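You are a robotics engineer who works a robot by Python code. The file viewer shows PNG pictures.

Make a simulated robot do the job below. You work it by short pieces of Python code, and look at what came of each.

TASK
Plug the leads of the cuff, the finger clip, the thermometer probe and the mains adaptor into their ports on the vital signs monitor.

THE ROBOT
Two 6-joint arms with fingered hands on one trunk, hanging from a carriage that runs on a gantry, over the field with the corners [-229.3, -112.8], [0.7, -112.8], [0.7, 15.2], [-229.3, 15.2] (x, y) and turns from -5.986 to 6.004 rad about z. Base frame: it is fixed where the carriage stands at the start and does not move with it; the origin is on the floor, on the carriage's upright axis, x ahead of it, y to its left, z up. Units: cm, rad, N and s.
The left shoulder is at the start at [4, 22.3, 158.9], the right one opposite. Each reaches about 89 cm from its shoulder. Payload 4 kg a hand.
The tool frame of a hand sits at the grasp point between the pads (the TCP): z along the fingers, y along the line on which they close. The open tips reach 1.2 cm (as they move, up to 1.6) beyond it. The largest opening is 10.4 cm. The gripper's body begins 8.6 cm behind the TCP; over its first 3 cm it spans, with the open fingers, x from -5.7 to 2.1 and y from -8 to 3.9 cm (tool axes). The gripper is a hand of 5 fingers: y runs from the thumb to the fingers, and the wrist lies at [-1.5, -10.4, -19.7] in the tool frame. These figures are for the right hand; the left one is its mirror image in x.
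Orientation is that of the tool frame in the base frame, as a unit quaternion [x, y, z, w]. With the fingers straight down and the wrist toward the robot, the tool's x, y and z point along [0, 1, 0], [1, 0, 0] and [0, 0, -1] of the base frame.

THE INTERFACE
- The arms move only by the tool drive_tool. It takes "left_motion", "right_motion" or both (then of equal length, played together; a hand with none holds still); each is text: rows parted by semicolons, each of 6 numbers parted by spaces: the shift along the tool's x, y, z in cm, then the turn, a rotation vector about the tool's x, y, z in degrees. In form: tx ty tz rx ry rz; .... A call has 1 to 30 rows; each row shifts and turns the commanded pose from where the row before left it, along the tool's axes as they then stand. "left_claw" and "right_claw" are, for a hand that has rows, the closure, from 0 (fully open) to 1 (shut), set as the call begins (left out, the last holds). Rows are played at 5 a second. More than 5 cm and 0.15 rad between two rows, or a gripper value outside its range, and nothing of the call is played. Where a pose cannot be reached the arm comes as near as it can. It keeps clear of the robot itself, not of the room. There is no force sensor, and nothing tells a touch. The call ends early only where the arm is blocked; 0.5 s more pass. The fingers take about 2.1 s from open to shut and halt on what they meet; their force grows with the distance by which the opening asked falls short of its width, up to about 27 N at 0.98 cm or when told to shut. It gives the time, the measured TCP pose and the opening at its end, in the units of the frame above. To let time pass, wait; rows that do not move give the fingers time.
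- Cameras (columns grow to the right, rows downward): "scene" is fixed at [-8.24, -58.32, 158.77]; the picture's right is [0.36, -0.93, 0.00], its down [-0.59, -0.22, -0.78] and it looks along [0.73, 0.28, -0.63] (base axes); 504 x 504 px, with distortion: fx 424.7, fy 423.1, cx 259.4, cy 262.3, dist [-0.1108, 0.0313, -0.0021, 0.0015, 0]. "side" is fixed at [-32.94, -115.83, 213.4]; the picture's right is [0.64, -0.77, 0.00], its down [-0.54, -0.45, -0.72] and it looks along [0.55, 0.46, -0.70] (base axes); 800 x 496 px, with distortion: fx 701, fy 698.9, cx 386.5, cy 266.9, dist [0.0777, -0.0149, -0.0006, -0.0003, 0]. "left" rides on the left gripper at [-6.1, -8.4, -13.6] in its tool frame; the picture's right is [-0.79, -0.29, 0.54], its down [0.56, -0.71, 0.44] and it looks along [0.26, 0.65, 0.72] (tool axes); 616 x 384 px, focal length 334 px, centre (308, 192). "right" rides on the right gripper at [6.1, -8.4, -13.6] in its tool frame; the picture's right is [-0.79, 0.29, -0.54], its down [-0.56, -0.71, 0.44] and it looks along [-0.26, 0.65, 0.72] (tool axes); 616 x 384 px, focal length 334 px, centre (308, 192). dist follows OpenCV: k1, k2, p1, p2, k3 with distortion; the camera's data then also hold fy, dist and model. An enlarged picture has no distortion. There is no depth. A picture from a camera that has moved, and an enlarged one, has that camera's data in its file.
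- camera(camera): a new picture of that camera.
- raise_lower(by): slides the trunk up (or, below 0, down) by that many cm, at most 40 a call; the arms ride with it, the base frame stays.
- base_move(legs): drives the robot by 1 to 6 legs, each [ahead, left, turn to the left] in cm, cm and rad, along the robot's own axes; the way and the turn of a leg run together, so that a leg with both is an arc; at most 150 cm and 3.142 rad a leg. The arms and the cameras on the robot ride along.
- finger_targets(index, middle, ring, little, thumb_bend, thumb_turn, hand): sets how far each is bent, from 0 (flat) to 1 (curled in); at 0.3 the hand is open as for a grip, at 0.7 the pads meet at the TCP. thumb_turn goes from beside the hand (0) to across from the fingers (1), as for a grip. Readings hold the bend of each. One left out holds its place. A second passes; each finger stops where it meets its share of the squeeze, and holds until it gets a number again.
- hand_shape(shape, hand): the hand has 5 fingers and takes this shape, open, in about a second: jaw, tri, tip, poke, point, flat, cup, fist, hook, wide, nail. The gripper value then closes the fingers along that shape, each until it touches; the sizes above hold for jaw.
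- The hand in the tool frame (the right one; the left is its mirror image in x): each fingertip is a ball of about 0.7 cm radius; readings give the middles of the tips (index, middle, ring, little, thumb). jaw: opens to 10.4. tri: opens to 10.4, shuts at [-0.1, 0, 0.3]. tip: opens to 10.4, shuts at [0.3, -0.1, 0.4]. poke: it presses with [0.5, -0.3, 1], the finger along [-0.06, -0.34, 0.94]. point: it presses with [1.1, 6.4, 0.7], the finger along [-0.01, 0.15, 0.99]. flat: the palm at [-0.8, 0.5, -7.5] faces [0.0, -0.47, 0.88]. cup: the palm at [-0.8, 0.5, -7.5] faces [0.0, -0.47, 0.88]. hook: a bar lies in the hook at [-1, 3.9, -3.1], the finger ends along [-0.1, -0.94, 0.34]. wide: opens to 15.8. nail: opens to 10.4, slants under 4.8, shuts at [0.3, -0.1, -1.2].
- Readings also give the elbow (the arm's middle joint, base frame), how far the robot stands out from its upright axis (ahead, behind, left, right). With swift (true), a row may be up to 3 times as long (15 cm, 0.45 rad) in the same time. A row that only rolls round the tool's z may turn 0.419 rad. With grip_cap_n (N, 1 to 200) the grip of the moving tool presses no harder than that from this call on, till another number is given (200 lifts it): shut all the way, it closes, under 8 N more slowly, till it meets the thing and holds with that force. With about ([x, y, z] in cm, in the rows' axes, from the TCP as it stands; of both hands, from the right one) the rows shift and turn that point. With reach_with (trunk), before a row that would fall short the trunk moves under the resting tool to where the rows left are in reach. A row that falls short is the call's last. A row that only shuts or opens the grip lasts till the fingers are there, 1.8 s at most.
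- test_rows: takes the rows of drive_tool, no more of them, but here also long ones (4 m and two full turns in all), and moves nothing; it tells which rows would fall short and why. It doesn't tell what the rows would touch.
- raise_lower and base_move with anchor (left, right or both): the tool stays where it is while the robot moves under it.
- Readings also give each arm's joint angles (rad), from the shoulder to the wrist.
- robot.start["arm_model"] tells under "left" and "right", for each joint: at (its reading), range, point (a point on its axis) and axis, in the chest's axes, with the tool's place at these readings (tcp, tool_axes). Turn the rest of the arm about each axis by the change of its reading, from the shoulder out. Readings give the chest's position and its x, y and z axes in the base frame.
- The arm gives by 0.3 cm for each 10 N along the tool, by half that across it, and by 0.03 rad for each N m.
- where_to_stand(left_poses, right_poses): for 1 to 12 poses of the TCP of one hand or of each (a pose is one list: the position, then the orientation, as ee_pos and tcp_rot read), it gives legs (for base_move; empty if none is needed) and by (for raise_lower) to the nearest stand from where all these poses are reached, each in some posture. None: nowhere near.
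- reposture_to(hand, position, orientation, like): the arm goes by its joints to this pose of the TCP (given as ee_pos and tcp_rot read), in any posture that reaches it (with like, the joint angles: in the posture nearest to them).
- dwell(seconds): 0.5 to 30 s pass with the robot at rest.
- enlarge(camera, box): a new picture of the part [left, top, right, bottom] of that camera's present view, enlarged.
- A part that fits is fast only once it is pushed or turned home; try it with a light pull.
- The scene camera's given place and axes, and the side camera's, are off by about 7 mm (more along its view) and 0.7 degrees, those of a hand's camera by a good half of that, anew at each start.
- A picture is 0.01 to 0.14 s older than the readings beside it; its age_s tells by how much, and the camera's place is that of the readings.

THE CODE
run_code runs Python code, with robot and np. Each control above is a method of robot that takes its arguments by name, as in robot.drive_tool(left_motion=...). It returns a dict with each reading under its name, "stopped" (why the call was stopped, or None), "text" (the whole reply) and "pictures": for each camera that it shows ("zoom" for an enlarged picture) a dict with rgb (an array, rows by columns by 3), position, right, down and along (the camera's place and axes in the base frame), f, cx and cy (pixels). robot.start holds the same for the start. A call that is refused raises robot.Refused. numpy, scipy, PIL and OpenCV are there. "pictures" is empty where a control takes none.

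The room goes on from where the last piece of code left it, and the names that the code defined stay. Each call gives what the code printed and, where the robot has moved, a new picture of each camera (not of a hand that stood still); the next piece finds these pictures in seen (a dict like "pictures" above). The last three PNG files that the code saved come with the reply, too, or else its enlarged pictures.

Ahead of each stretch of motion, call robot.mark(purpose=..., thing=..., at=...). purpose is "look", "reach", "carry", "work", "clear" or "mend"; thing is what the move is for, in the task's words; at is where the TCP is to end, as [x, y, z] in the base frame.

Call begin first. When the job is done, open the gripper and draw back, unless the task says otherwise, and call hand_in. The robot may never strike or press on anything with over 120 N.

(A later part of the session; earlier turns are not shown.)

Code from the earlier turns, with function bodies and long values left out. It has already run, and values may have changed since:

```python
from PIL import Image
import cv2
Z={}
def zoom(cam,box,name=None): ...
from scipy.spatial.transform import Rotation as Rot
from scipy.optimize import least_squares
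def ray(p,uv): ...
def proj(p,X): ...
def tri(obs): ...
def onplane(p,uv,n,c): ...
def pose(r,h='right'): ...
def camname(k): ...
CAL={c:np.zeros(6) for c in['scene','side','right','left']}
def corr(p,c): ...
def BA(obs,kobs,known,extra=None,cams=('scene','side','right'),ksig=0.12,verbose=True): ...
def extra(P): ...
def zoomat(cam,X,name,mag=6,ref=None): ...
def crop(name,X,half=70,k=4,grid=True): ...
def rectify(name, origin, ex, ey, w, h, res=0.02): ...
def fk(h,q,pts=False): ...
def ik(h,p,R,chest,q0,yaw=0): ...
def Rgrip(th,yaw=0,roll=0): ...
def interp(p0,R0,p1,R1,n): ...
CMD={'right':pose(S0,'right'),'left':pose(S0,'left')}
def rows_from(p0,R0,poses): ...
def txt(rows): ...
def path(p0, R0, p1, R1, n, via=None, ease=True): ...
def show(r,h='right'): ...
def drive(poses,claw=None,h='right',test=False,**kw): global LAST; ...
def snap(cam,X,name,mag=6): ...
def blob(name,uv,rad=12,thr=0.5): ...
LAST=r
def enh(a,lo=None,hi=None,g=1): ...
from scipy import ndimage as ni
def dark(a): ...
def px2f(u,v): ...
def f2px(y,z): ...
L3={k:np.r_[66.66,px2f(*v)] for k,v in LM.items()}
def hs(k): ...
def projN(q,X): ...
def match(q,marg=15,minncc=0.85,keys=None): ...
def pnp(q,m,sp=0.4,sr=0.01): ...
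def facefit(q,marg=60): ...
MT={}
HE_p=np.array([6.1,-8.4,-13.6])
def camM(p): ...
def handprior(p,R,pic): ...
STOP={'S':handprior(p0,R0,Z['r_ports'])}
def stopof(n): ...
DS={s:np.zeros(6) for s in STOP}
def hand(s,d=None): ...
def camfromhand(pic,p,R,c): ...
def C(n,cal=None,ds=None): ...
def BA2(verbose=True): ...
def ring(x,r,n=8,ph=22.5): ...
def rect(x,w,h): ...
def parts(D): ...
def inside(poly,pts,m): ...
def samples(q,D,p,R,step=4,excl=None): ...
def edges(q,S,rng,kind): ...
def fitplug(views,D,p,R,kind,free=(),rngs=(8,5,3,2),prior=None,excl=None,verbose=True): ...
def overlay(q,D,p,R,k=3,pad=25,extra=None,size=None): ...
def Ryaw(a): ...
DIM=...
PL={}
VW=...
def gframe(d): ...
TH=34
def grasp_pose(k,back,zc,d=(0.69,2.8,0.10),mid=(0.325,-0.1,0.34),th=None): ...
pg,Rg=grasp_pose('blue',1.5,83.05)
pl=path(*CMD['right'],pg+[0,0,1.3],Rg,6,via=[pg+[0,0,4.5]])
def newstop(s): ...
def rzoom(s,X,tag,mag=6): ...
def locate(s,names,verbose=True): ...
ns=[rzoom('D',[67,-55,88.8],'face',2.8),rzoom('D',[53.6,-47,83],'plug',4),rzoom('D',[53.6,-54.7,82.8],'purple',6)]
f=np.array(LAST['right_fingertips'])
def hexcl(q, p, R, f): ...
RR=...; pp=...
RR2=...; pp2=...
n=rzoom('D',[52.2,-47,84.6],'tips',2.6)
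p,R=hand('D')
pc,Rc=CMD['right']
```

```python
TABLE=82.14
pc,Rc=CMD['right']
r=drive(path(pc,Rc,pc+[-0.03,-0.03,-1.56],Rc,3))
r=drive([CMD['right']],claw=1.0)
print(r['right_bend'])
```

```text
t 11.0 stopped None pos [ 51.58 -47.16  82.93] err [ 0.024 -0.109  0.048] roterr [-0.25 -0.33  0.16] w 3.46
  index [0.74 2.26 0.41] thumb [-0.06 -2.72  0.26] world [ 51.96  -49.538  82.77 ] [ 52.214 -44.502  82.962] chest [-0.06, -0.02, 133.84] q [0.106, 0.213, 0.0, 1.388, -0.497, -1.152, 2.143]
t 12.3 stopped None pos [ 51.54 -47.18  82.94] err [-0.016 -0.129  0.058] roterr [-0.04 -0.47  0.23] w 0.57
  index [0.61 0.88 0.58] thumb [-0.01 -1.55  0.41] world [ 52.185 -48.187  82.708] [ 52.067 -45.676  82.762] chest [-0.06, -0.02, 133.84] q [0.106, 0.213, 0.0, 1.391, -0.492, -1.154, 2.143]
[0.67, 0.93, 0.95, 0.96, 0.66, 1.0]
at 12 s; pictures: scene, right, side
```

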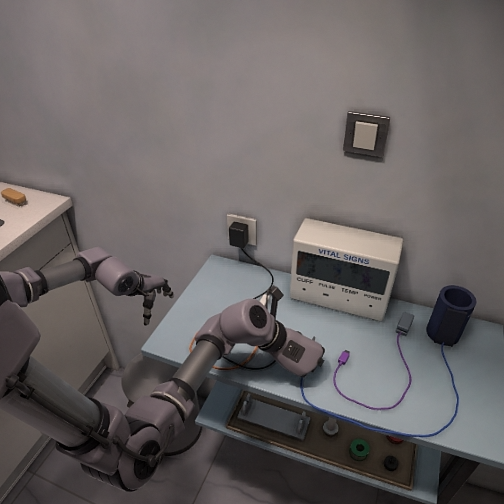

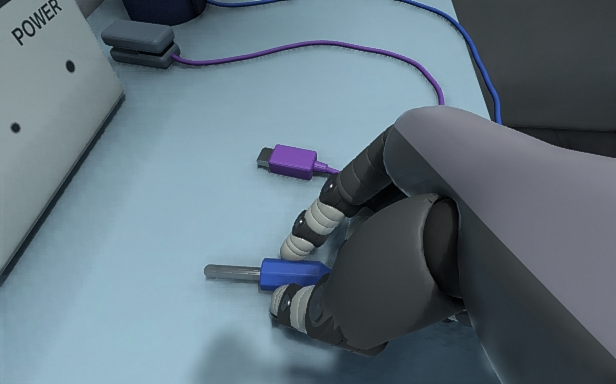

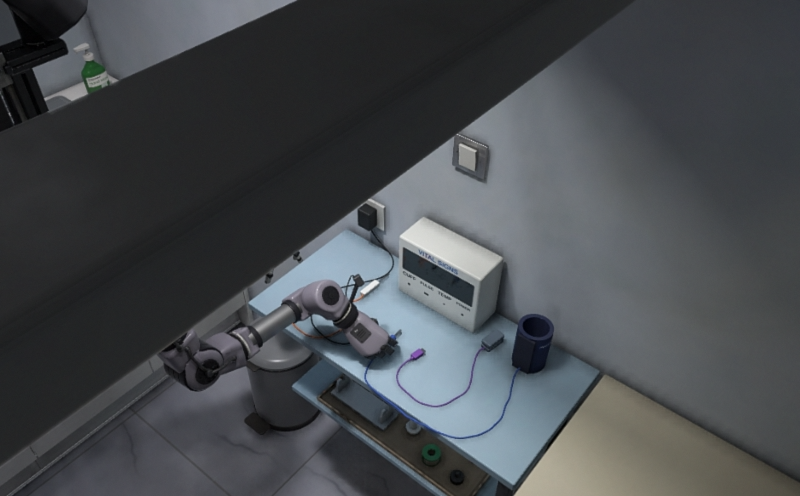

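```python
newstop('E')
ns=[rzoom('E',[67,-55,88.8],'face',2.6),rzoom('E',[53.6,-47,82.9],'plug',4.5),rzoom('E',[53.6,-54.7,82.8],'purple',6)]
p,R=locate('E',ns[:1]);f=np.array(LAST['right_fingertips'])
print('index',R@f[0]+p,'thumb',R@f[4]+p)
snap('side',[54,-47,83],'sd_E',6)
fitplug([C(ns[2])],DIM['purple'],*PL['purple'],'purple',rngs=(12,8,5,3,2),prior=lambda p,R,D:np.array([(p[2]-PL['purple'][0][2])/.002,R[2,0]/.0005]))
def exfun(q,p,R,f,plugp,plugR,back):
    # drop samples near the pads and behind the pinch
    ex0=hexcl(q,p,R,f)
    a=projN(q,plugp);b=projN(q,plugp-plugR[:,0]*back);d=(b-a)/np.linalg.norm(b-a)**2
    return lambda pts,ks: ex0(pts,ks)|((pts-a)@d>1)
q=C(ns[1])
D,pp,RR=fitplug([q],DIM['blue'],*PL['blue'],'blue',rngs=(25,16,8,5,3,2),excl={0:exfun(q,p,R,f,*PL['blue'],2.9)})
D,pp2,RR2=fitplug([q,C('sd_E')],DIM['blue'],pp,RR,'blue',rngs=(5,3,2),excl={0:exfun(q,p,R,f,pp,RR,2.9),1:lambda pts,ks:ks==0})
Image.fromarray(np.hstack([overlay(q,D,pp2,RR2,size=700,pad=80,extra=[R@f[0]+p,R@f[4]+p]),overlay(C('sd_E'),D,pp2,RR2,size=700,pad=40)])).save('a.png')
```

```text
stop E n {'r_E_face': 5} rms 0.15 ds [0.015 0.023 0.2  ] [-0.025 -0.043  0.04 ] 
  true-cmd [ 0.086 -0.073  0.283] [ 0.007 -0.468  0.298]
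index [ 52.289 -48.13   82.933] thumb [ 52.168 -45.62   82.989]
purple n 244 med 0.6 p [ 54.397 -54.873  82.665] ypr [-10.48   0.    -1.35] sd [0.002 0.004 0.003] [0.55 0.11 0.11] {}
blue n 222 med 0.21 p [ 53.497 -46.852  83.126] ypr [0.64 1.52 7.73] sd [0.011 0.014 0.037] [1.29 0.26 0.13] {}
blue n 252 med 0.33 p [ 53.583 -46.969  82.834] ypr [ 1.39 -0.13  1.48] sd [0.005 0.006 0.014] [2.2  0.21 0.1 ] {}
at 12 s; pictures: a.png
```

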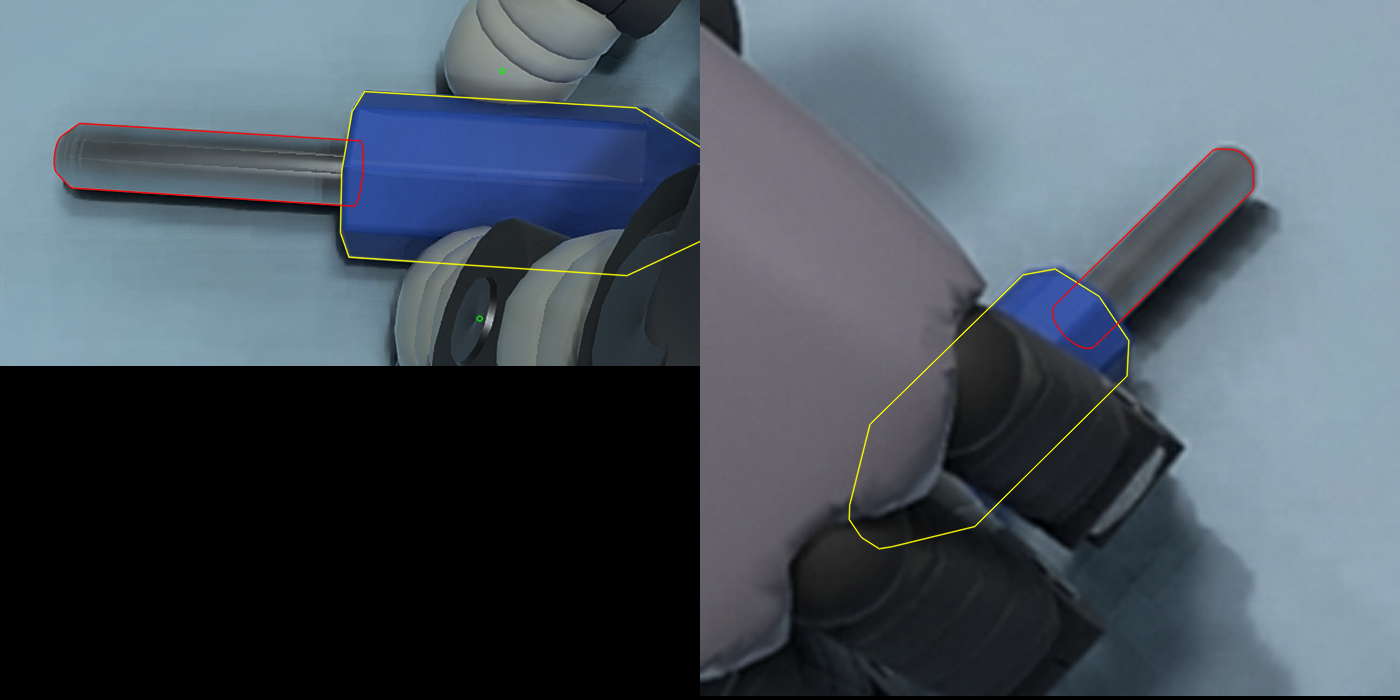

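```python
def inhand(p,R,pp,RR): return R.T@(pp-p),R.T@RR
IH=inhand(p,R,pp2,RR2);print(IH[0])
def noroll(Rp):
    # plug frame turned by the least rotation so that its axis is +x
    a=Rp[:,0];w=np.cross(a,[1,0,0.]);s=np.linalg.norm(w)
    return Rot.from_rotvec(w/max(s,1e-9)*np.arcsin(s)).as_matrix()
def hand_for(IH,tip,Rh,Lp,level=False):
    Rp=Rh@IH[1]
    Rn=(Rp.T if level else noroll(Rp))@Rh
    return np.array(tip)-[Lp,0,0]-Rn@IH[0],Rn
pt,Rt=hand_for(IH,L3['CUFF']-[1.0,0,0],R,DIM['blue']['Lp'])
# usual offset of the true pose from the commanded one
OFFp=np.array([0.05,0.0,0.12]);OFFr=np.radians([0.05,-0.3,0.18])
pcm=pt-OFFp;Rcm=Rot.from_rotvec(-OFFr).as_matrix()@Rt
print(pcm,'camera',Rcm@HE_p+pcm+[1+DIM['blue']['Lp'],0,0])
robot.mark(purpose="carry",thing="plug of the cuff's lead",at=pcm.round(2).tolist())
pc,Rc=CMD['right']
pl=path(pc,Rc,pcm,Rcm,13,via=[pc+[0,0,4.2],[pcm[0]-1.0,pc[1],pcm[2]+.3]])
r=drive(pl)
```

```text
[ 1.335 -0.493  1.369]
[ 61.07  -41.162  87.271] camera [ 64.167 -33.98  102.776]
t 15.2 stopped None pos [ 60.94 -41.18  87.12] err [-0.13  -0.018 -0.151] roterr [ 0.08 -0.05 -0.17] w 0.65
  index [0.61 0.88 0.58] thumb [ 0.08 -1.5   0.31] world [ 61.554 -42.205  86.882] [ 61.514 -39.759  87.068] chest [-0.07, 0.01, 133.83] q [0.403, 0.058, 0.0, 1.15, -0.649, -1.223, 2.138]
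at 15 s; pictures: scene, right, side
```

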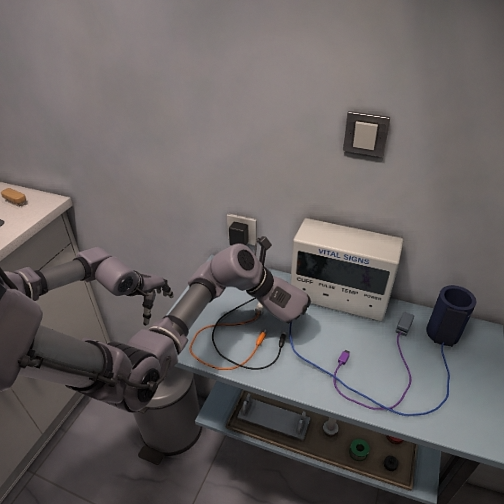

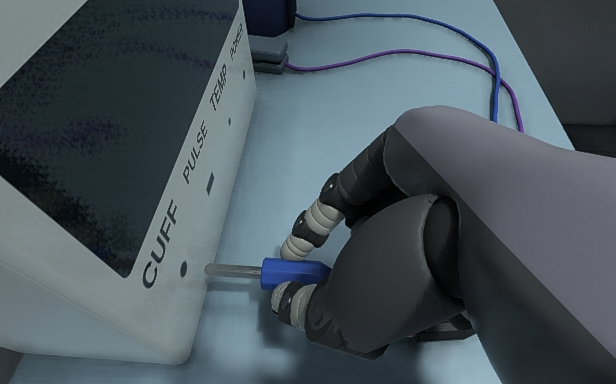

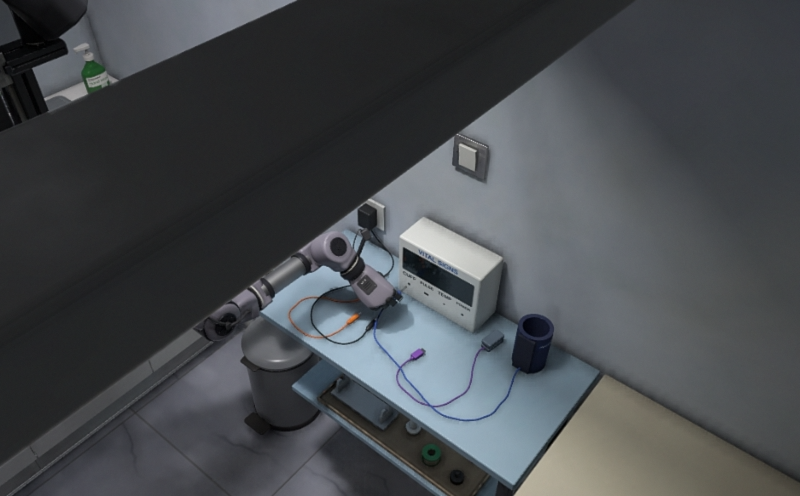

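```python
def measure(s,k,port,back=2.6,rngs=(14,8,5,3,2),sidebody=0.5,init=None):
    global IH
    newstop(s)
    X=L3[port];D=DIM[k]
    p,R=hand(s);pp,RR=R@IH[0]+p,R@IH[1]
    ns=[rzoom(s,X+[0,-4,2.0],'face',2.2),rzoom(s,.5*(X+pp-RR[:,0]*1.5),'plug',4 if k=='blue' else 6),rzoom(s,X+[0,0,1.5],'port',4)]
    p,R=locate(s,ns);f=np.array(LAST['right_fingertips'])
    pp,RR=(R@IH[0]+p,R@IH[1]) if init is None else init
    sn='sd_'+s;snap('side',X+[-1,-2,1],sn,6)
    qs=C(sn);m=match(qs,10,.9)
    e=np.array([m[j][0]-projN(qs,L3[j]) for j in m]);sh=np.median(e,0)
    qs=dict(qs);qs['cx']+=sh[0];qs['cy']+=sh[1]
    print('side landmarks',len(m),'shift',sh)
    q=C(ns[1])
    def exs(pts,ks):
        a=projN(qs,pp);b=projN(qs,pp-RR[:,0]*sidebody);d=(b-a)/np.linalg.norm(b-a)**2
        return (ks==0)&((pts-a)@d>0)
    _,pp,RR=fitplug([q,qs],D,pp,RR,k,rngs=rngs,excl={0:exfun(q,p,R,f,pp,RR,back),1:exs})
    tip=pp+RR[:,0]*D['Lp']
    new=inhand(p,R,pp,RR)
    print('tip-port',tip-X,'shoulder-port',pp-X,'axis',RR[:,0],'in-hand change',R@(new[0]-IH[0]),np.degrees(Rot.from_matrix(R@new[1]@IH[1].T@R.T).as_rotvec()))
    ex=[X,tip,X+[0,*(tip-X)[1:]]]
    Image.fromarray(np.hstack([overlay(q,D,pp,RR,size=750,pad=130,extra=ex),overlay(qs,D,pp,RR,size=750,pad=40,extra=ex)])).save('a.png')
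    return dict(p=p,R=R,pp=pp,RR=RR,tip=tip,ih=new,q=q,qs=qs)
M=measure('F','blue','CUFF')
```

```text
stop F n {'r_F_face': 10, 'r_F_plug': 1, 'r_F_port': 4} rms 0.11 ds [ 0.06  -0.044  0.03 ] [ 0.069 -0.446  0.116] 
  true-cmd [-0.036 -0.018  0.057] [ 0.147 -0.414  0.013]
side landmarks 29 shift [ 0.27  -0.284]
blue n 222 med 0.27 p [ 62.934 -41.099  87.04 ] ypr [-0.68 -0.31 -8.19] sd [0.005 0.007 0.016] [1.14 0.23 0.11] {}
tip-port [-1.129 -0.08   0.002] shoulder-port [-4.094 -0.045 -0.014] axis [ 1.    -0.012  0.005] in-hand change [-0.043 -0.022  0.045] [-9.768 -0.128 -0.549]
at 15 s; pictures: a.png
```

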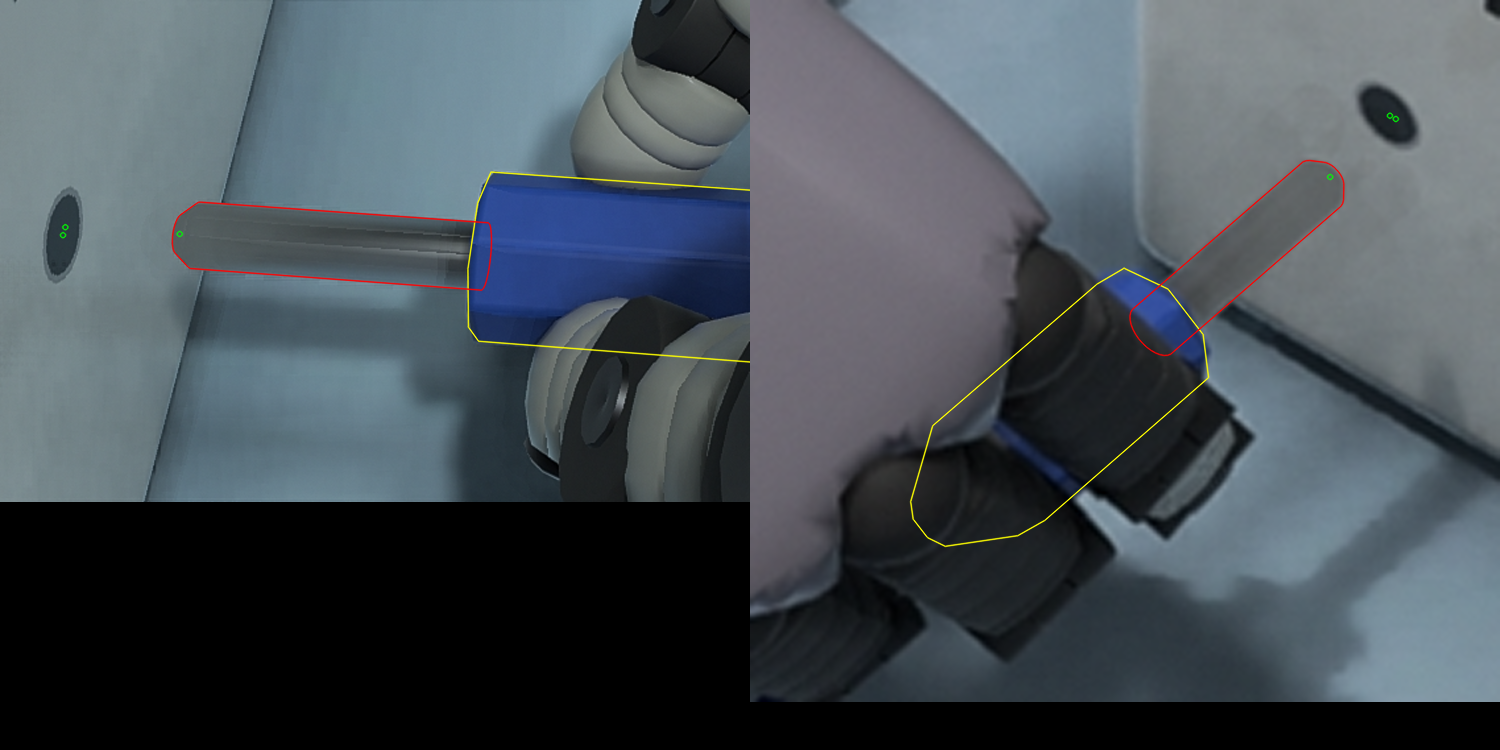

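```python
def correct(M,k,port,gap,level=False,gain=1.0):
    Rp=M['RR'];dR=Rp.T if level else noroll(Rp)
    dR=Rot.from_rotvec(Rot.from_matrix(dR).as_rotvec()*gain).as_matrix()
    tgt=L3[port]-[gap,0,0]
    pn=tgt+dR@(M['p']-M['tip'])
    pc,Rc=CMD['right']
    return pc+(pn-M['p']),dR@Rc
IH=M['ih']
robot.mark(purpose="work",thing="plug of the cuff's lead",at=(CMD['right'][0]+[4.1,0,0]).round(2).tolist())
pn,Rn=correct(M,'blue','CUFF',0.15)
r=drive(path(*CMD['right'],pn,Rn,3))
M=measure('G','blue','CUFF')
```

```text
t 16.2 stopped None pos [ 62.04 -41.27  87.27] err [-0.011 -0.13  -0.026] roterr [-0.2   0.11  0.28] w 0.65
  index [0.61 0.88 0.58] thumb [ 0.08 -1.5   0.31] world [ 62.672 -42.283  87.032] [ 62.586 -39.838  87.206] chest [-0.08, 0.0, 133.83] q [0.435, 0.059, 0.0, 1.103, -0.646, -1.206, 2.124]
stop G n {'r_G_face': 10, 'r_G_plug': 2, 'r_G_port': 4} rms 0.12 ds [-0.006 -0.057  0.078] [ 0.113 -0.4    0.084] 
  true-cmd [-0.04  -0.092  0.024] [-0.084 -0.252  0.35 ]
side landmarks 28 shift [ 0.272 -0.283]
blue n 222 med 0.27 p [ 63.907 -41.116  87.02 ] ypr [ 0.41  0.01 -9.15] sd [0.006 0.006 0.015] [1.06 0.25 0.12] {}
tip-port [-0.155 -0.042 -0.036] shoulder-port [-3.121 -0.062 -0.035] axis [ 1.     0.007 -0.   ] in-hand change [0.    0.002 0.004] [-0.716 -0.155  0.07 ]
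at 16 s; pictures: scene, right, side, a.png
```

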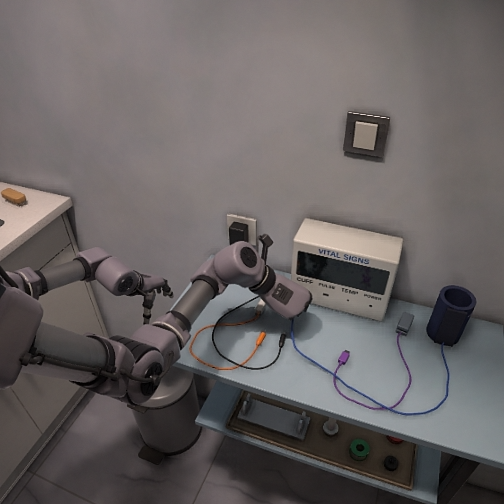

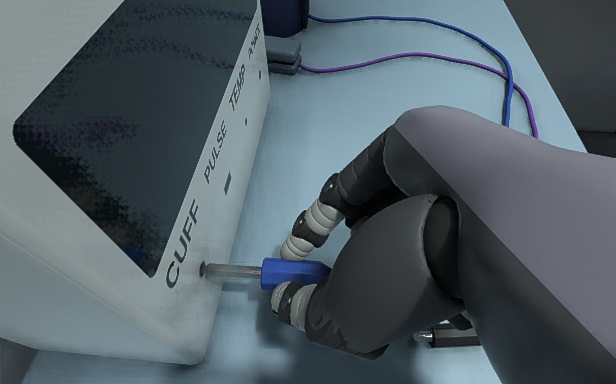

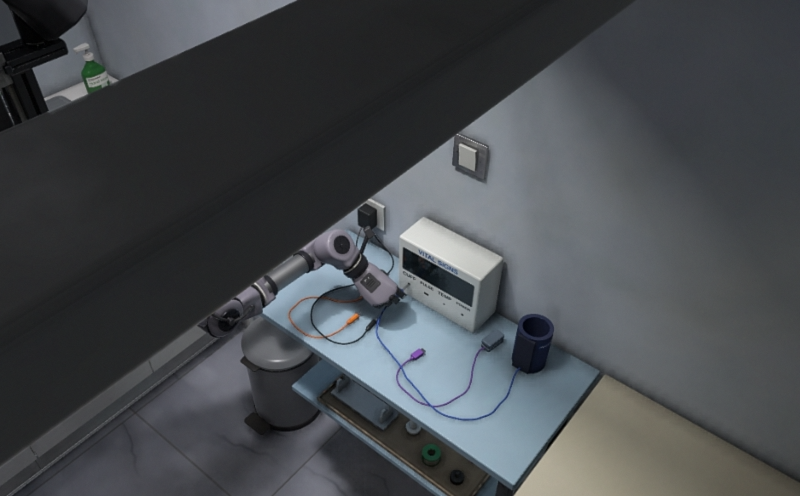

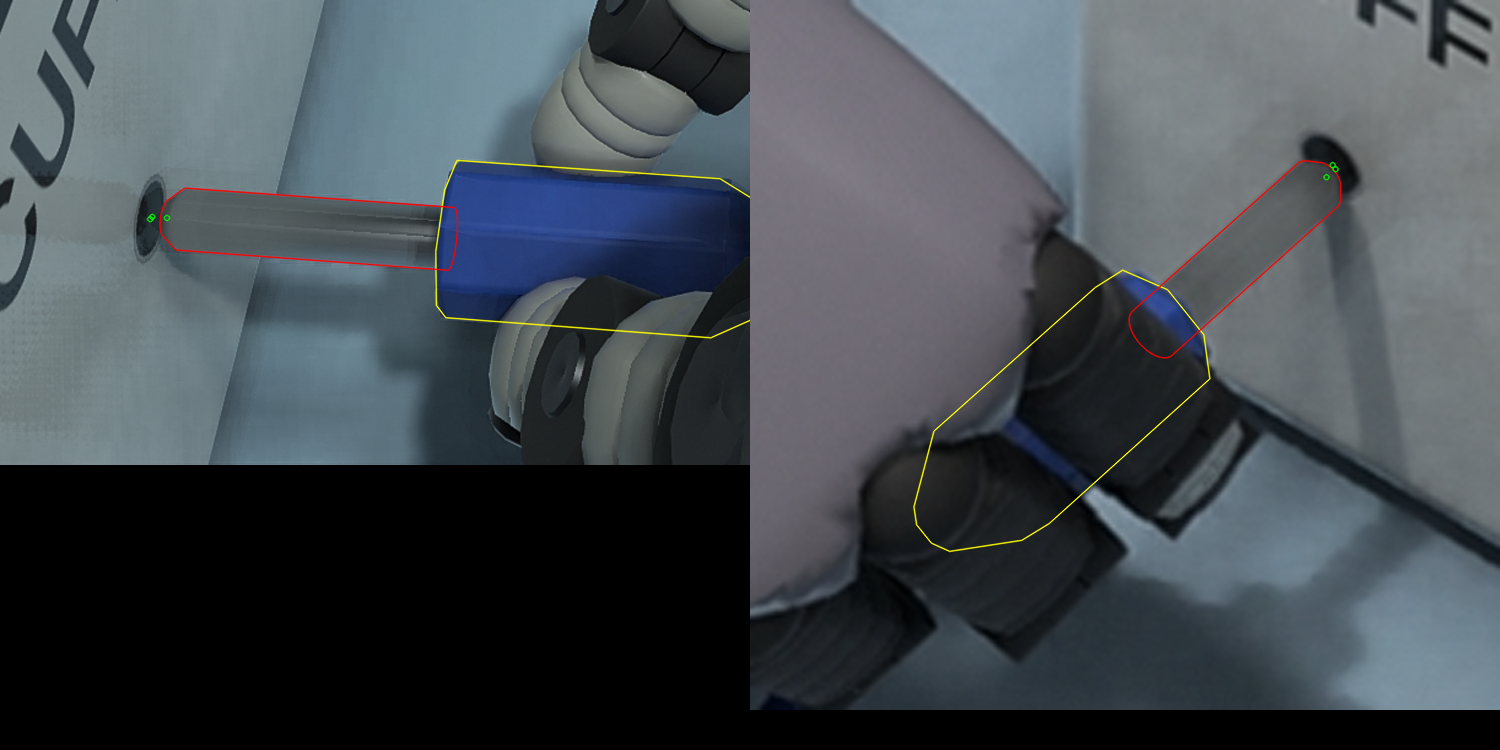

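```python
IH=M['ih']
pc,Rc=CMD['right']
d=np.array([0,0.045,0.036])
r=drive([(pc+d+[x,0,0],Rc) for x in(0.1,0.35,0.7,1.1)])
def measure_in(s,k,port,back=2.6,rngs=(14,8,5,3,2)):
    # plug partly in the port: use the hand camera, with the plug's axis tied loosely to the port's
    newstop(s);X=L3[port];D=DIM[k]
    p,R=hand(s);pp,RR=R@IH[0]+p,R@IH[1]
    ns=[rzoom(s,X+[0,-4,2.0],'face',2.2),rzoom(s,.5*(X+pp-RR[:,0]*1.5),'plug',5 if k=='blue' else 6),rzoom(s,X+[0,0,2.5],'port',4)]
    p,R=locate(s,ns);f=np.array(LAST['right_fingertips'])
    p0,R0=R@IH[0]+p,R@IH[1]
    q=C(ns[1]);ex0=exfun(q,p,R,f,p0,R0,back)
    a=projN(q,X-[.25,0,0]);b=projN(q,X+[1,0,0])
    ex=lambda pts,ks: ex0(pts,ks)|((ks==1)&((pts-a)@(b-a)>0))
    v=(p0-q['position'])/np.linalg.norm(p0-q['position'])
    _,pp,RR=fitplug([q],D,p0,R0,k,rngs=rngs,excl={0:ex},prior=lambda p_,R_,D_:np.array([(p_-p0)@v/.003,(R_[:,0]-R0[:,0])@v/.002]))
    new=inhand(p,R,pp,RR)
    print('shoulder-port',pp-X,'axis',RR[:,0],'in-hand change',R@(new[0]-IH[0]),np.degrees(Rot.from_matrix(R@new[1]@IH[1].T@R.T).as_rotvec()))
    sn='sd_'+s;snap('side',X+[-1,-2,1],sn,6)
    Image.fromarray(np.hstack([overlay(q,D,pp,RR,size=750,pad=130,extra=[X]),overlay(C(sn),D,pp,RR,size=750,pad=40,extra=[X])])).save('a.png')
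    return dict(p=p,R=R,pp=pp,RR=RR,tip=pp+RR[:,0]*D['Lp'],ih=new,q=q)
M=measure_in('H','blue','CUFF')
```

```text
t 17.4 stopped None pos [ 63.03 -41.13  87.29] err [-0.121 -0.035 -0.042] roterr [-0.21  0.    0.28] w 0.63
  index [0.61 0.88 0.58] thumb [ 0.02 -1.57  0.34] world [ 63.662 -42.144  87.053] [ 63.559 -39.617  87.176] chest [-0.09, -0.01, 133.83] q [0.475, 0.056, 0.0, 1.04, -0.656, -1.187, 2.14]
stop H n {'r_H_face': 10, 'r_H_plug': 1, 'r_H_port': 2} rms 0.15 ds [ 0.036 -0.041  0.039] [ 0.076 -0.054  0.011] 
  true-cmd [ 0.002 -0.062  0.02 ] [-0.125 -0.033  0.33 ]
blue n 165 med 0.44 p [ 65.021 -41.051  87.043] ypr [-0.37 -0.08 -8.72] sd [0.003 0.002 0.003] [0.83 0.11 0.08] {}
shoulder-port [-2.007  0.003 -0.011] axis [ 1.    -0.006  0.001] in-hand change [-0.027 -0.009 -0.002] [ 0.47  -0.305 -0.756]
at 17 s; pictures: scene, right, side, a.png
```

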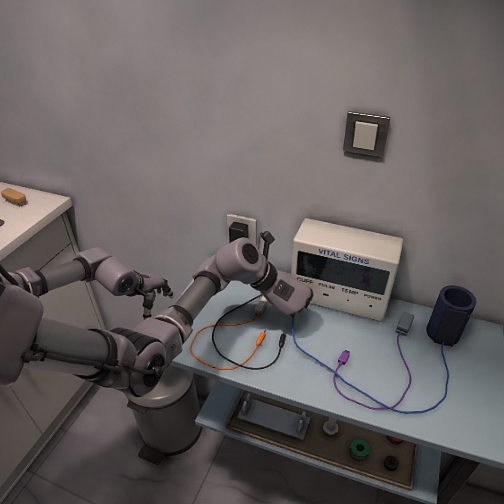

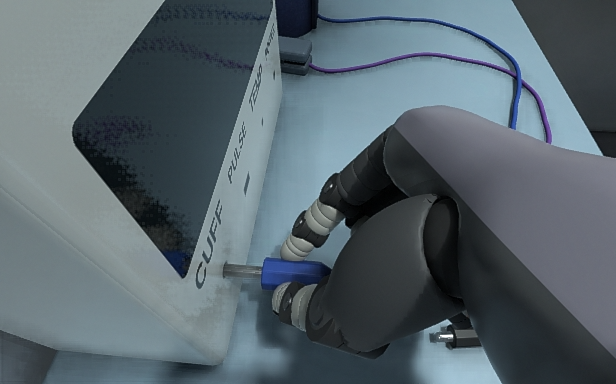

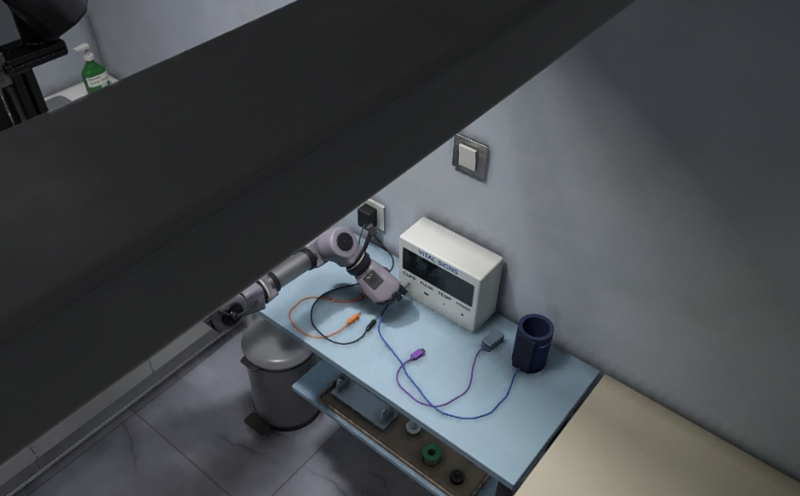

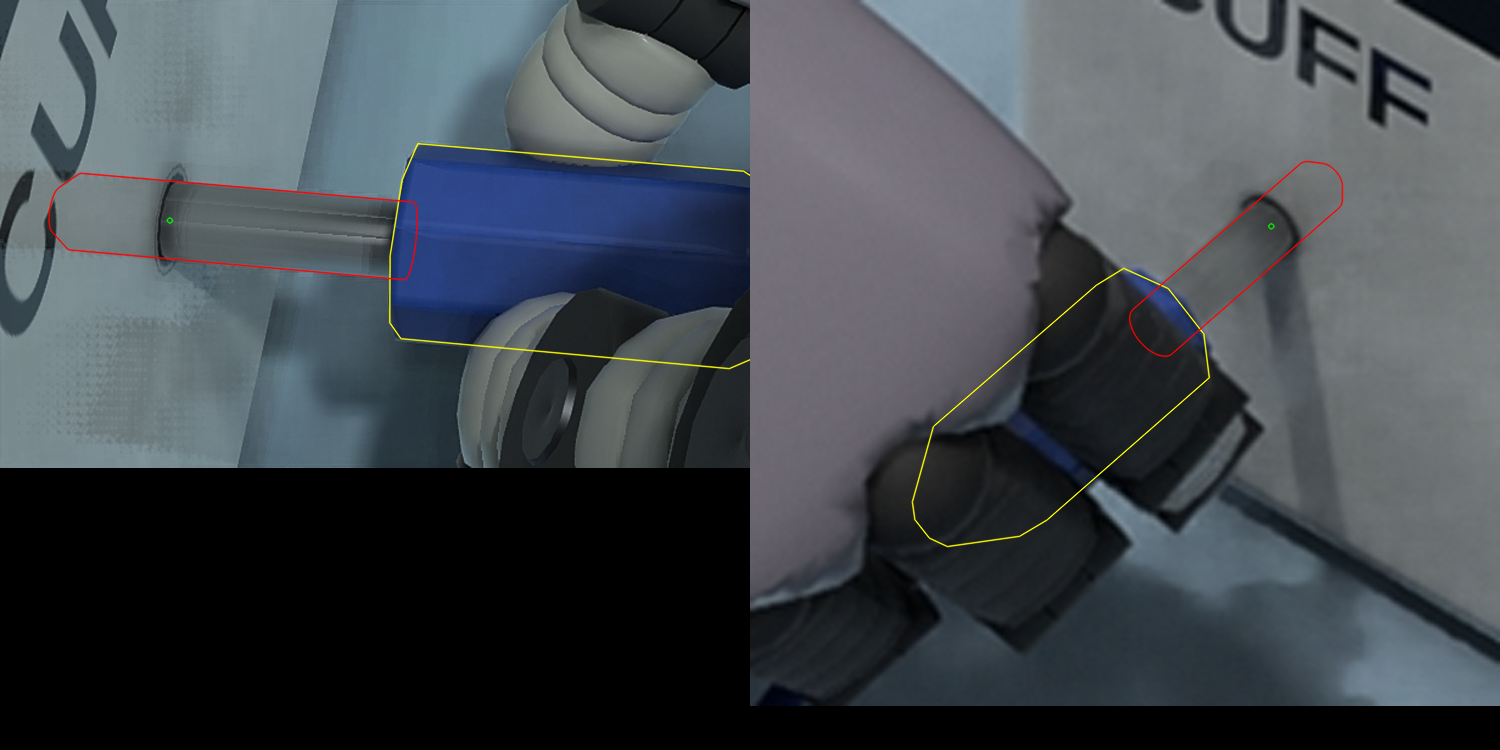

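```python
pc,Rc=CMD['right']
r=drive([(pc+[x,0,0],Rc) for x in(0.4,0.9,1.4,1.8,2.05,2.2)])
M=measure_in('I','blue','CUFF')
```

```text
t 19.1 stopped None pos [ 64.46 -41.3   87.25] err [-0.891 -0.205 -0.082] roterr [ 0.03  0.34 -0.37] w 0.46
  index [0.57 0.83 0.36] thumb [-0.6  -1.35  0.23] world [ 64.937 -42.254  87.172] [ 64.397 -39.855  86.873] chest [-0.13, -0.01, 133.82] q [0.539, 0.054, 0.0, 0.942, -0.667, -1.168, 2.168]
stop I n {'r_I_face': 9, 'r_I_port': 1} rms 0.25 ds [0.002 0.002 0.094] [ 0.019 -0.085  0.086] 
  true-cmd [-0.851 -0.17   0.079] [ 0.03   0.344 -0.284]
blue n 60 med 0.17 p [ 66.253 -41.093  87.035] ypr [ 0.31  0.83 -8.65] sd [0.006 0.002 0.003] [0.94 0.11 0.11] {}
shoulder-port [-0.775 -0.039 -0.019] axis [ 1.     0.005 -0.014] in-hand change [-0.141  0.076 -0.056] [0.382 0.222 0.531]
at 19 s; pictures: scene, right, side, a.png
```

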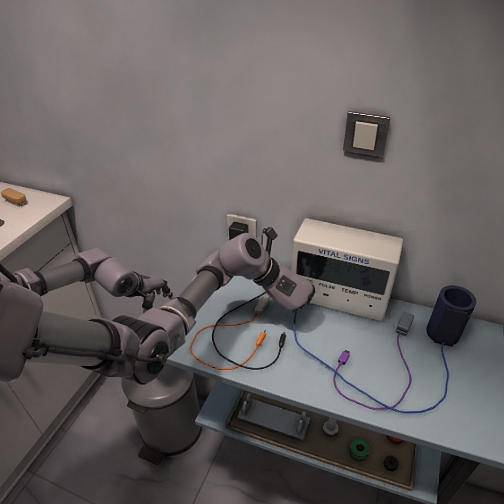

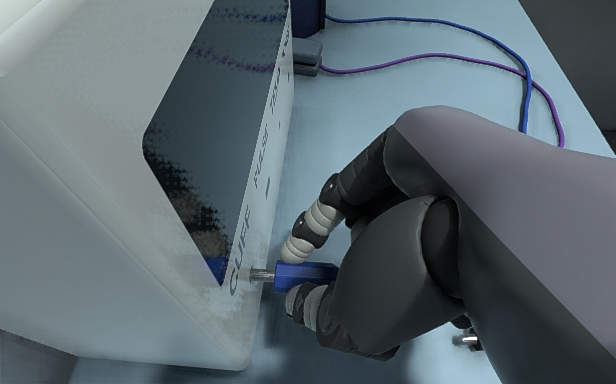

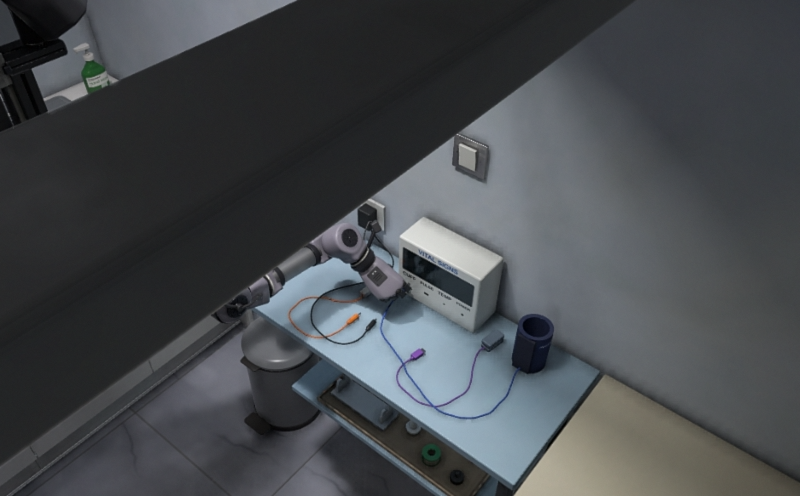

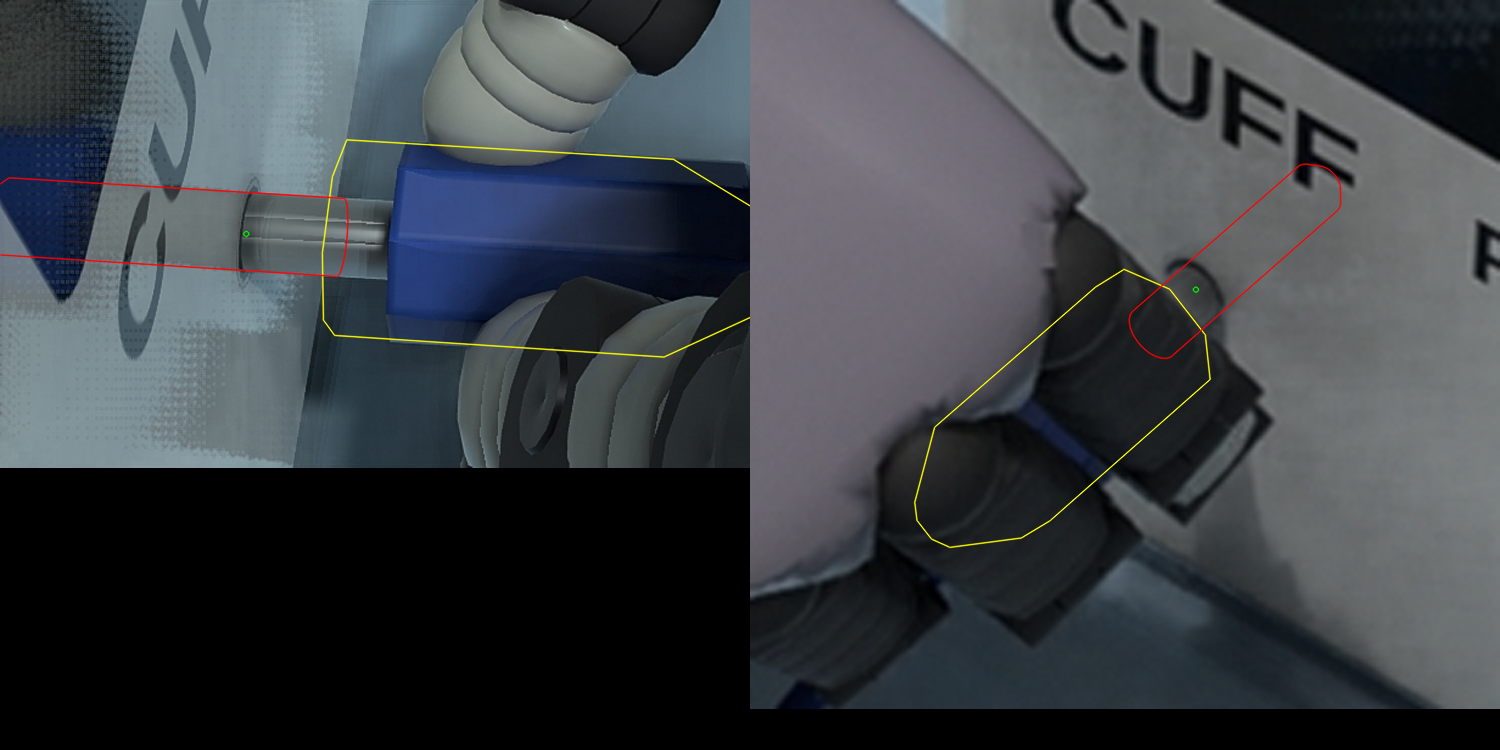

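```python
print(LAST['text'])
a=cv2.resize(Z['r_I_plug']['rgb'],None,fx=2,fy=2,interpolation=cv2.INTER_CUBIC)
Image.fromarray(enh(a,g=.8)).save('a.png')
b,_=crop('sd_I',L3['CUFF']-[.5,0,0],60,8)
Image.fromarray(enh(b,g=.8)).save('b.png')
snap('scene',L3['CUFF']-[2,0,0],'sc_I',6)
Image.fromarray(cv2.resize(Z['sc_I']['rgb'],None,fx=1.6,fy=1.6)).save('c.png')
qa=np.array(LAST['right_joint angles']);ch=np.array(LAST['chest position'])
pa,Ra=fk('right',qa);print('fk',pa+ch,'read',LAST['right_ee_pos'],'cmd',CMD['right'][0])
qc,e=ik('right',CMD['right'][0],CMD['right'][1],np.array([-.07,0,133.83]),qa);print('dq',qa-qc)
J=np.array([(fk('right',qa+np.eye(7)[i]*1e-4)[0]-pa)/1e-4 for i in range(7)]);print(J)
```

```text
clock: 19.1
left_ee_pos: [59.16, -1.29, 72.88]
left_tcp_rot: [0.707, 0.707, -0.002, -0.001]
left_grip_width: 10.36
left_shape: jaw
left_bend: [0.3, 0.3, 0.3, 0.3, 0.3, 0.98]
left_fingertips: [[-1.14, 5.79, 0.31], [1.02, 5.91, 0.38], [3.16, 5.87, -0.04], [5.51, 5.54, -1.81], [0.0, -5.92, 0.13]]
left_joint angles: [0.524, -0.272, 0.0, 0.703, 2.67, 0.63, -2.786]
left_elbow: [23.28, 12.91, 106.81]
right_ee_pos: [64.46, -41.3, 87.25]
right_tcp_rot: [0.95, -0.12, 0.287, -0.018]
right_grip_width: 0.46
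right_shape: tip
right_bend: [0.69, 1.0, 1.0, 1.0, 0.65, 1.0]
right_fingertips: [[0.57, 0.83, 0.36], [-0.9, -0.3, -5.89], [-2.73, -0.44, -6.67], [-4.27, -0.67, -7.14], [-0.6, -1.35, 0.23]]
right_joint angles: [0.539, 0.054, 0.0, 0.942, -0.667, -1.168, 2.168]
right_elbow: [24.13, -24.05, 106.07]
right joints allow a turn about the tool's z of: [1.222, -1.396]
trunk travel left (down, up): [-51.1, 28.9]
robot x, y, heading: [-0.38, 0.0, 0.001]
stands out: [66.8, 9.4, 29.1, 45.1]
chest position: [-0.13, -0.01, 133.82]
chest axes: [[1.0, 0.0, -0.002], [0.0, 1.0, -0.0001], [0.002, 0.0001, 1.0]]
fk [ 64.604 -41.212  87.508] read [64.46, -41.3, 87.25] cmd [ 65.351 -41.095  87.332]
dq [-0.021  0.001  0.     0.044  0.007 -0.025 -0.012]
[[ 46.309   0.     60.736]
 [ -9.704 -70.919  16.225]
 [  0.      0.      0.   ]
 [ 19.138   1.367  40.911]
 [ -1.016  11.672 -15.541]
 [ 19.951   6.962   7.049]
 [  2.08   -1.975   2.546]]
at 19 s; pictures: a.png, b.png, c.png
```

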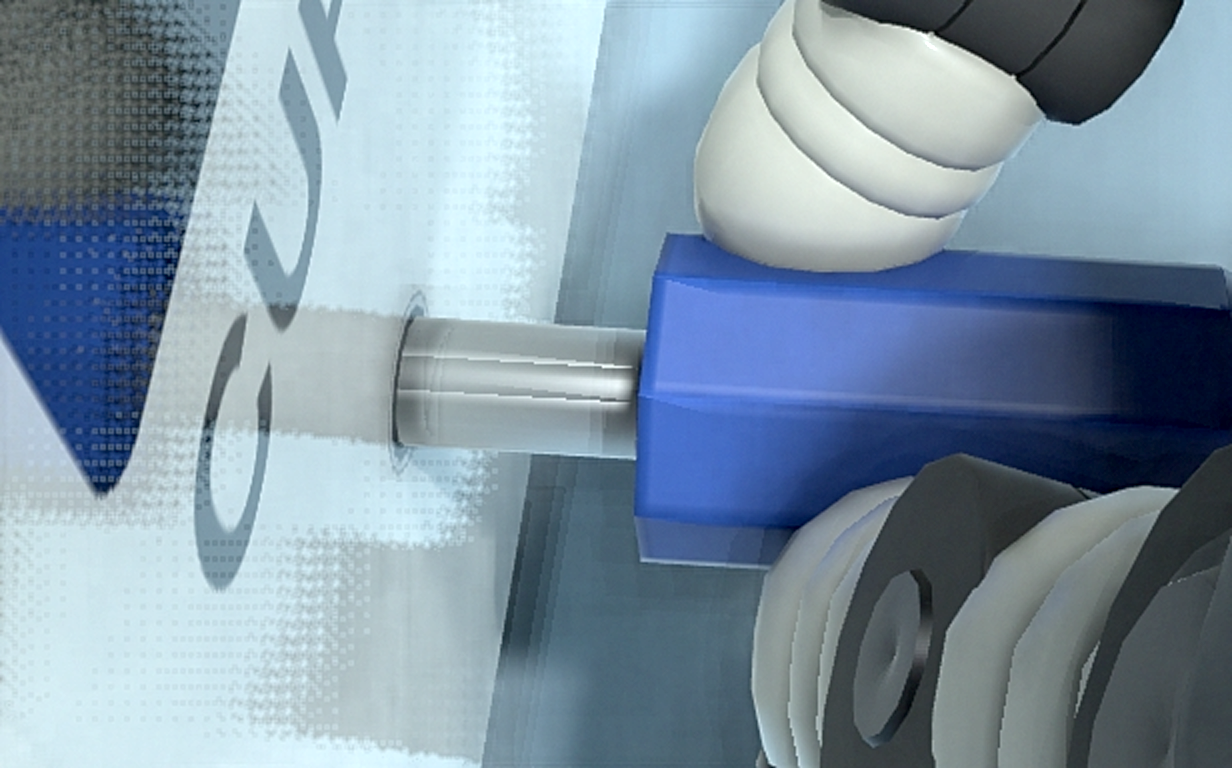

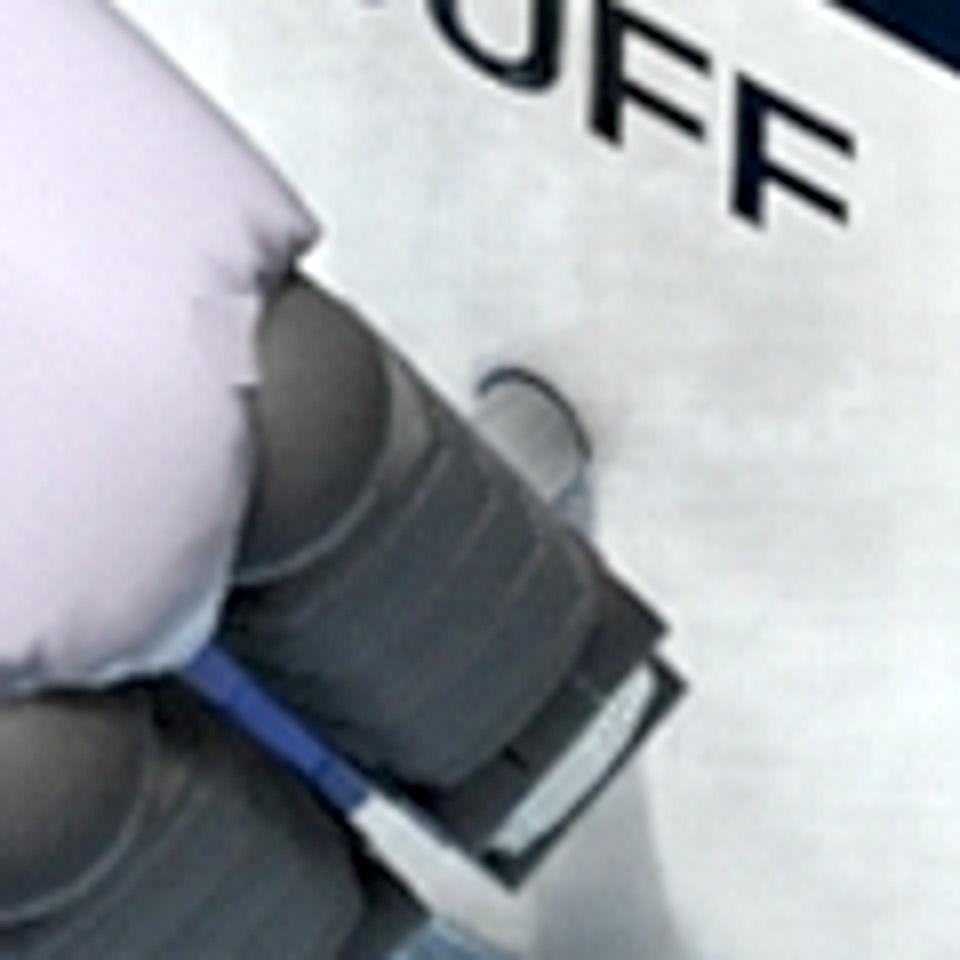

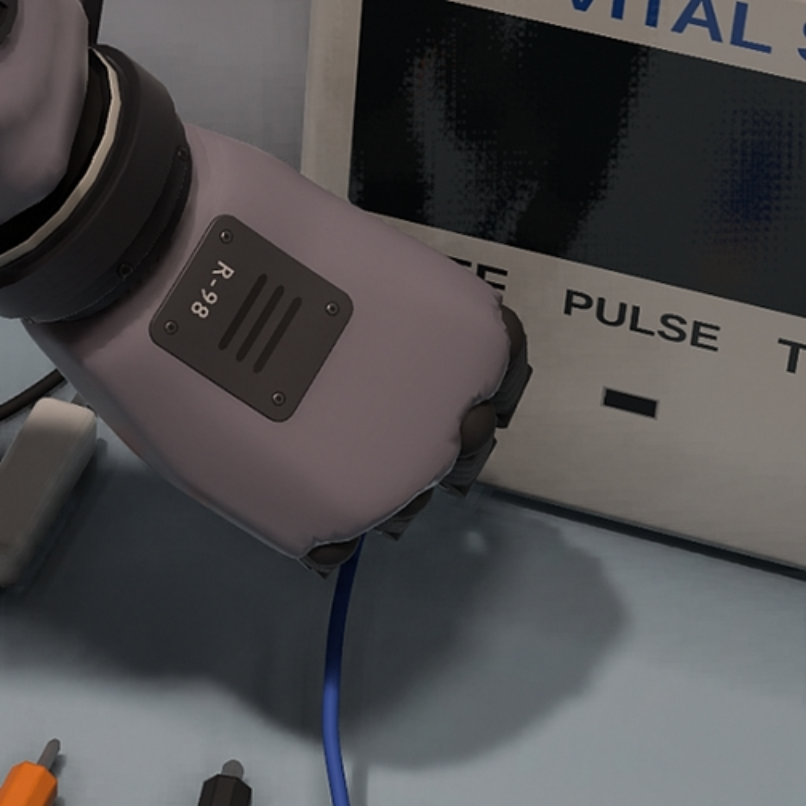

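```python
def gapfit(s,k,port,pick=None):
    # distance of the plug's shoulder from the face: scan along the port's axis, hand camera only
    q=C('r_%s_plug'%s);X=L3[port];D=DIM[k];p,R=hand(s);f=np.array(LAST['right_fingertips'])
    im=q['rgb'].astype(np.float32)
    xs=np.arange(0.3,-3.2,-0.005);out=[]
    hh=(D['w']/2/np.cos(np.pi/8)*.97 if 'w' in D else D['bh']/2)
    v=q['position']-X;v[0]=0;v/=np.linalg.norm(v)
    top=v*hh if 'w' in D else np.array([0,D['bw']/2-.15,D['bh']/2-.03])
    uv=projN(q,X+top+np.outer(xs,[1,0,0]))-.5
    pr=cv2.remap(im,uv[None,:,0].astype(np.float32),uv[None,:,1].astype(np.float32),cv2.INTER_LINEAR)[0]
    ch=pr/(pr.sum(1,keepdims=True)+10)
    sig={'blue':ch[:,2]-ch[:,1],'purple':(ch[:,2]+ch[:,0])/2-ch[:,1],'orange':ch[:,0]-ch[:,2],'black':-pr.mean(1)/300}[k]
    sig=ni.gaussian_filter1d(sig,2);g=np.gradient(sig);i=g.argmax()
    return xs[i]
print('gap before',gapfit('H','blue','CUFF'),gapfit('I','blue','CUFF'))
robot.mark(purpose="work",thing="plug of the cuff's lead",at=CMD['right'][0].round(2).tolist())
pc,Rc=CMD['right']
off=[(0,.1,0),(0,.1,.1),(0,0,.12),(0,-.1,0),(0,0,-.12),(0,.1,-.08),(0,.1,0),(0,.05,0)]
r=drive([(pc+o,Rc) for o in np.array(off)])
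def look(s,k,port):
    newstop(s);X=L3[port]
    ns=[rzoom(s,X+[0,-4,2.0],'face',2.2),rzoom(s,X-[1.3,0,0],'plug',5),rzoom(s,X+[0,0,2.5],'port',4)]
    p,R=locate(s,ns);f=np.array(LAST['right_fingertips'])
    print('gap',gapfit(s,k,port),'index',R@f[0]+p-X,'thumb',R@f[4]+p-X,'tilt',LAST['chest axes'][0])
    Image.fromarray(enh(cv2.resize(Z[ns[1]]['rgb'],None,fx=1.6,fy=1.6,interpolation=cv2.INTER_CUBIC),g=.8)).save('a.png')
look('J','blue','CUFF')
```

```text
gap before -2.000000000000002 -1.2750000000000015
t 20.8 stopped None pos [ 64.58 -41.27  87.33] err [-0.771 -0.225 -0.002] roterr [-0.06  0.25 -0.51] w 0.46
  index [0.55 0.69 0.39] thumb [-0.7  -1.27  0.14] world [ 65.086 -42.086  87.233] [ 64.373 -39.875  86.963] chest [-0.13, -0.04, 133.81] q [0.541, 0.054, 0.0, 0.935, -0.67, -1.166, 2.173]
stop J n {'r_J_face': 9, 'r_J_port': 1} rms 0.24 ds [0.044 0.036 0.08 ] [ 0.043 -0.072  0.036] 
  true-cmd [-0.76  -0.246  0.069] [-0.082  0.215 -0.421]
gap -1.2600000000000013 index [-1.93  -1.051  0.25 ] thumb [-2.646  1.158 -0.022] tilt [1.0, -0.0001, -0.0019]
at 21 s; pictures: scene, side, a.png
```

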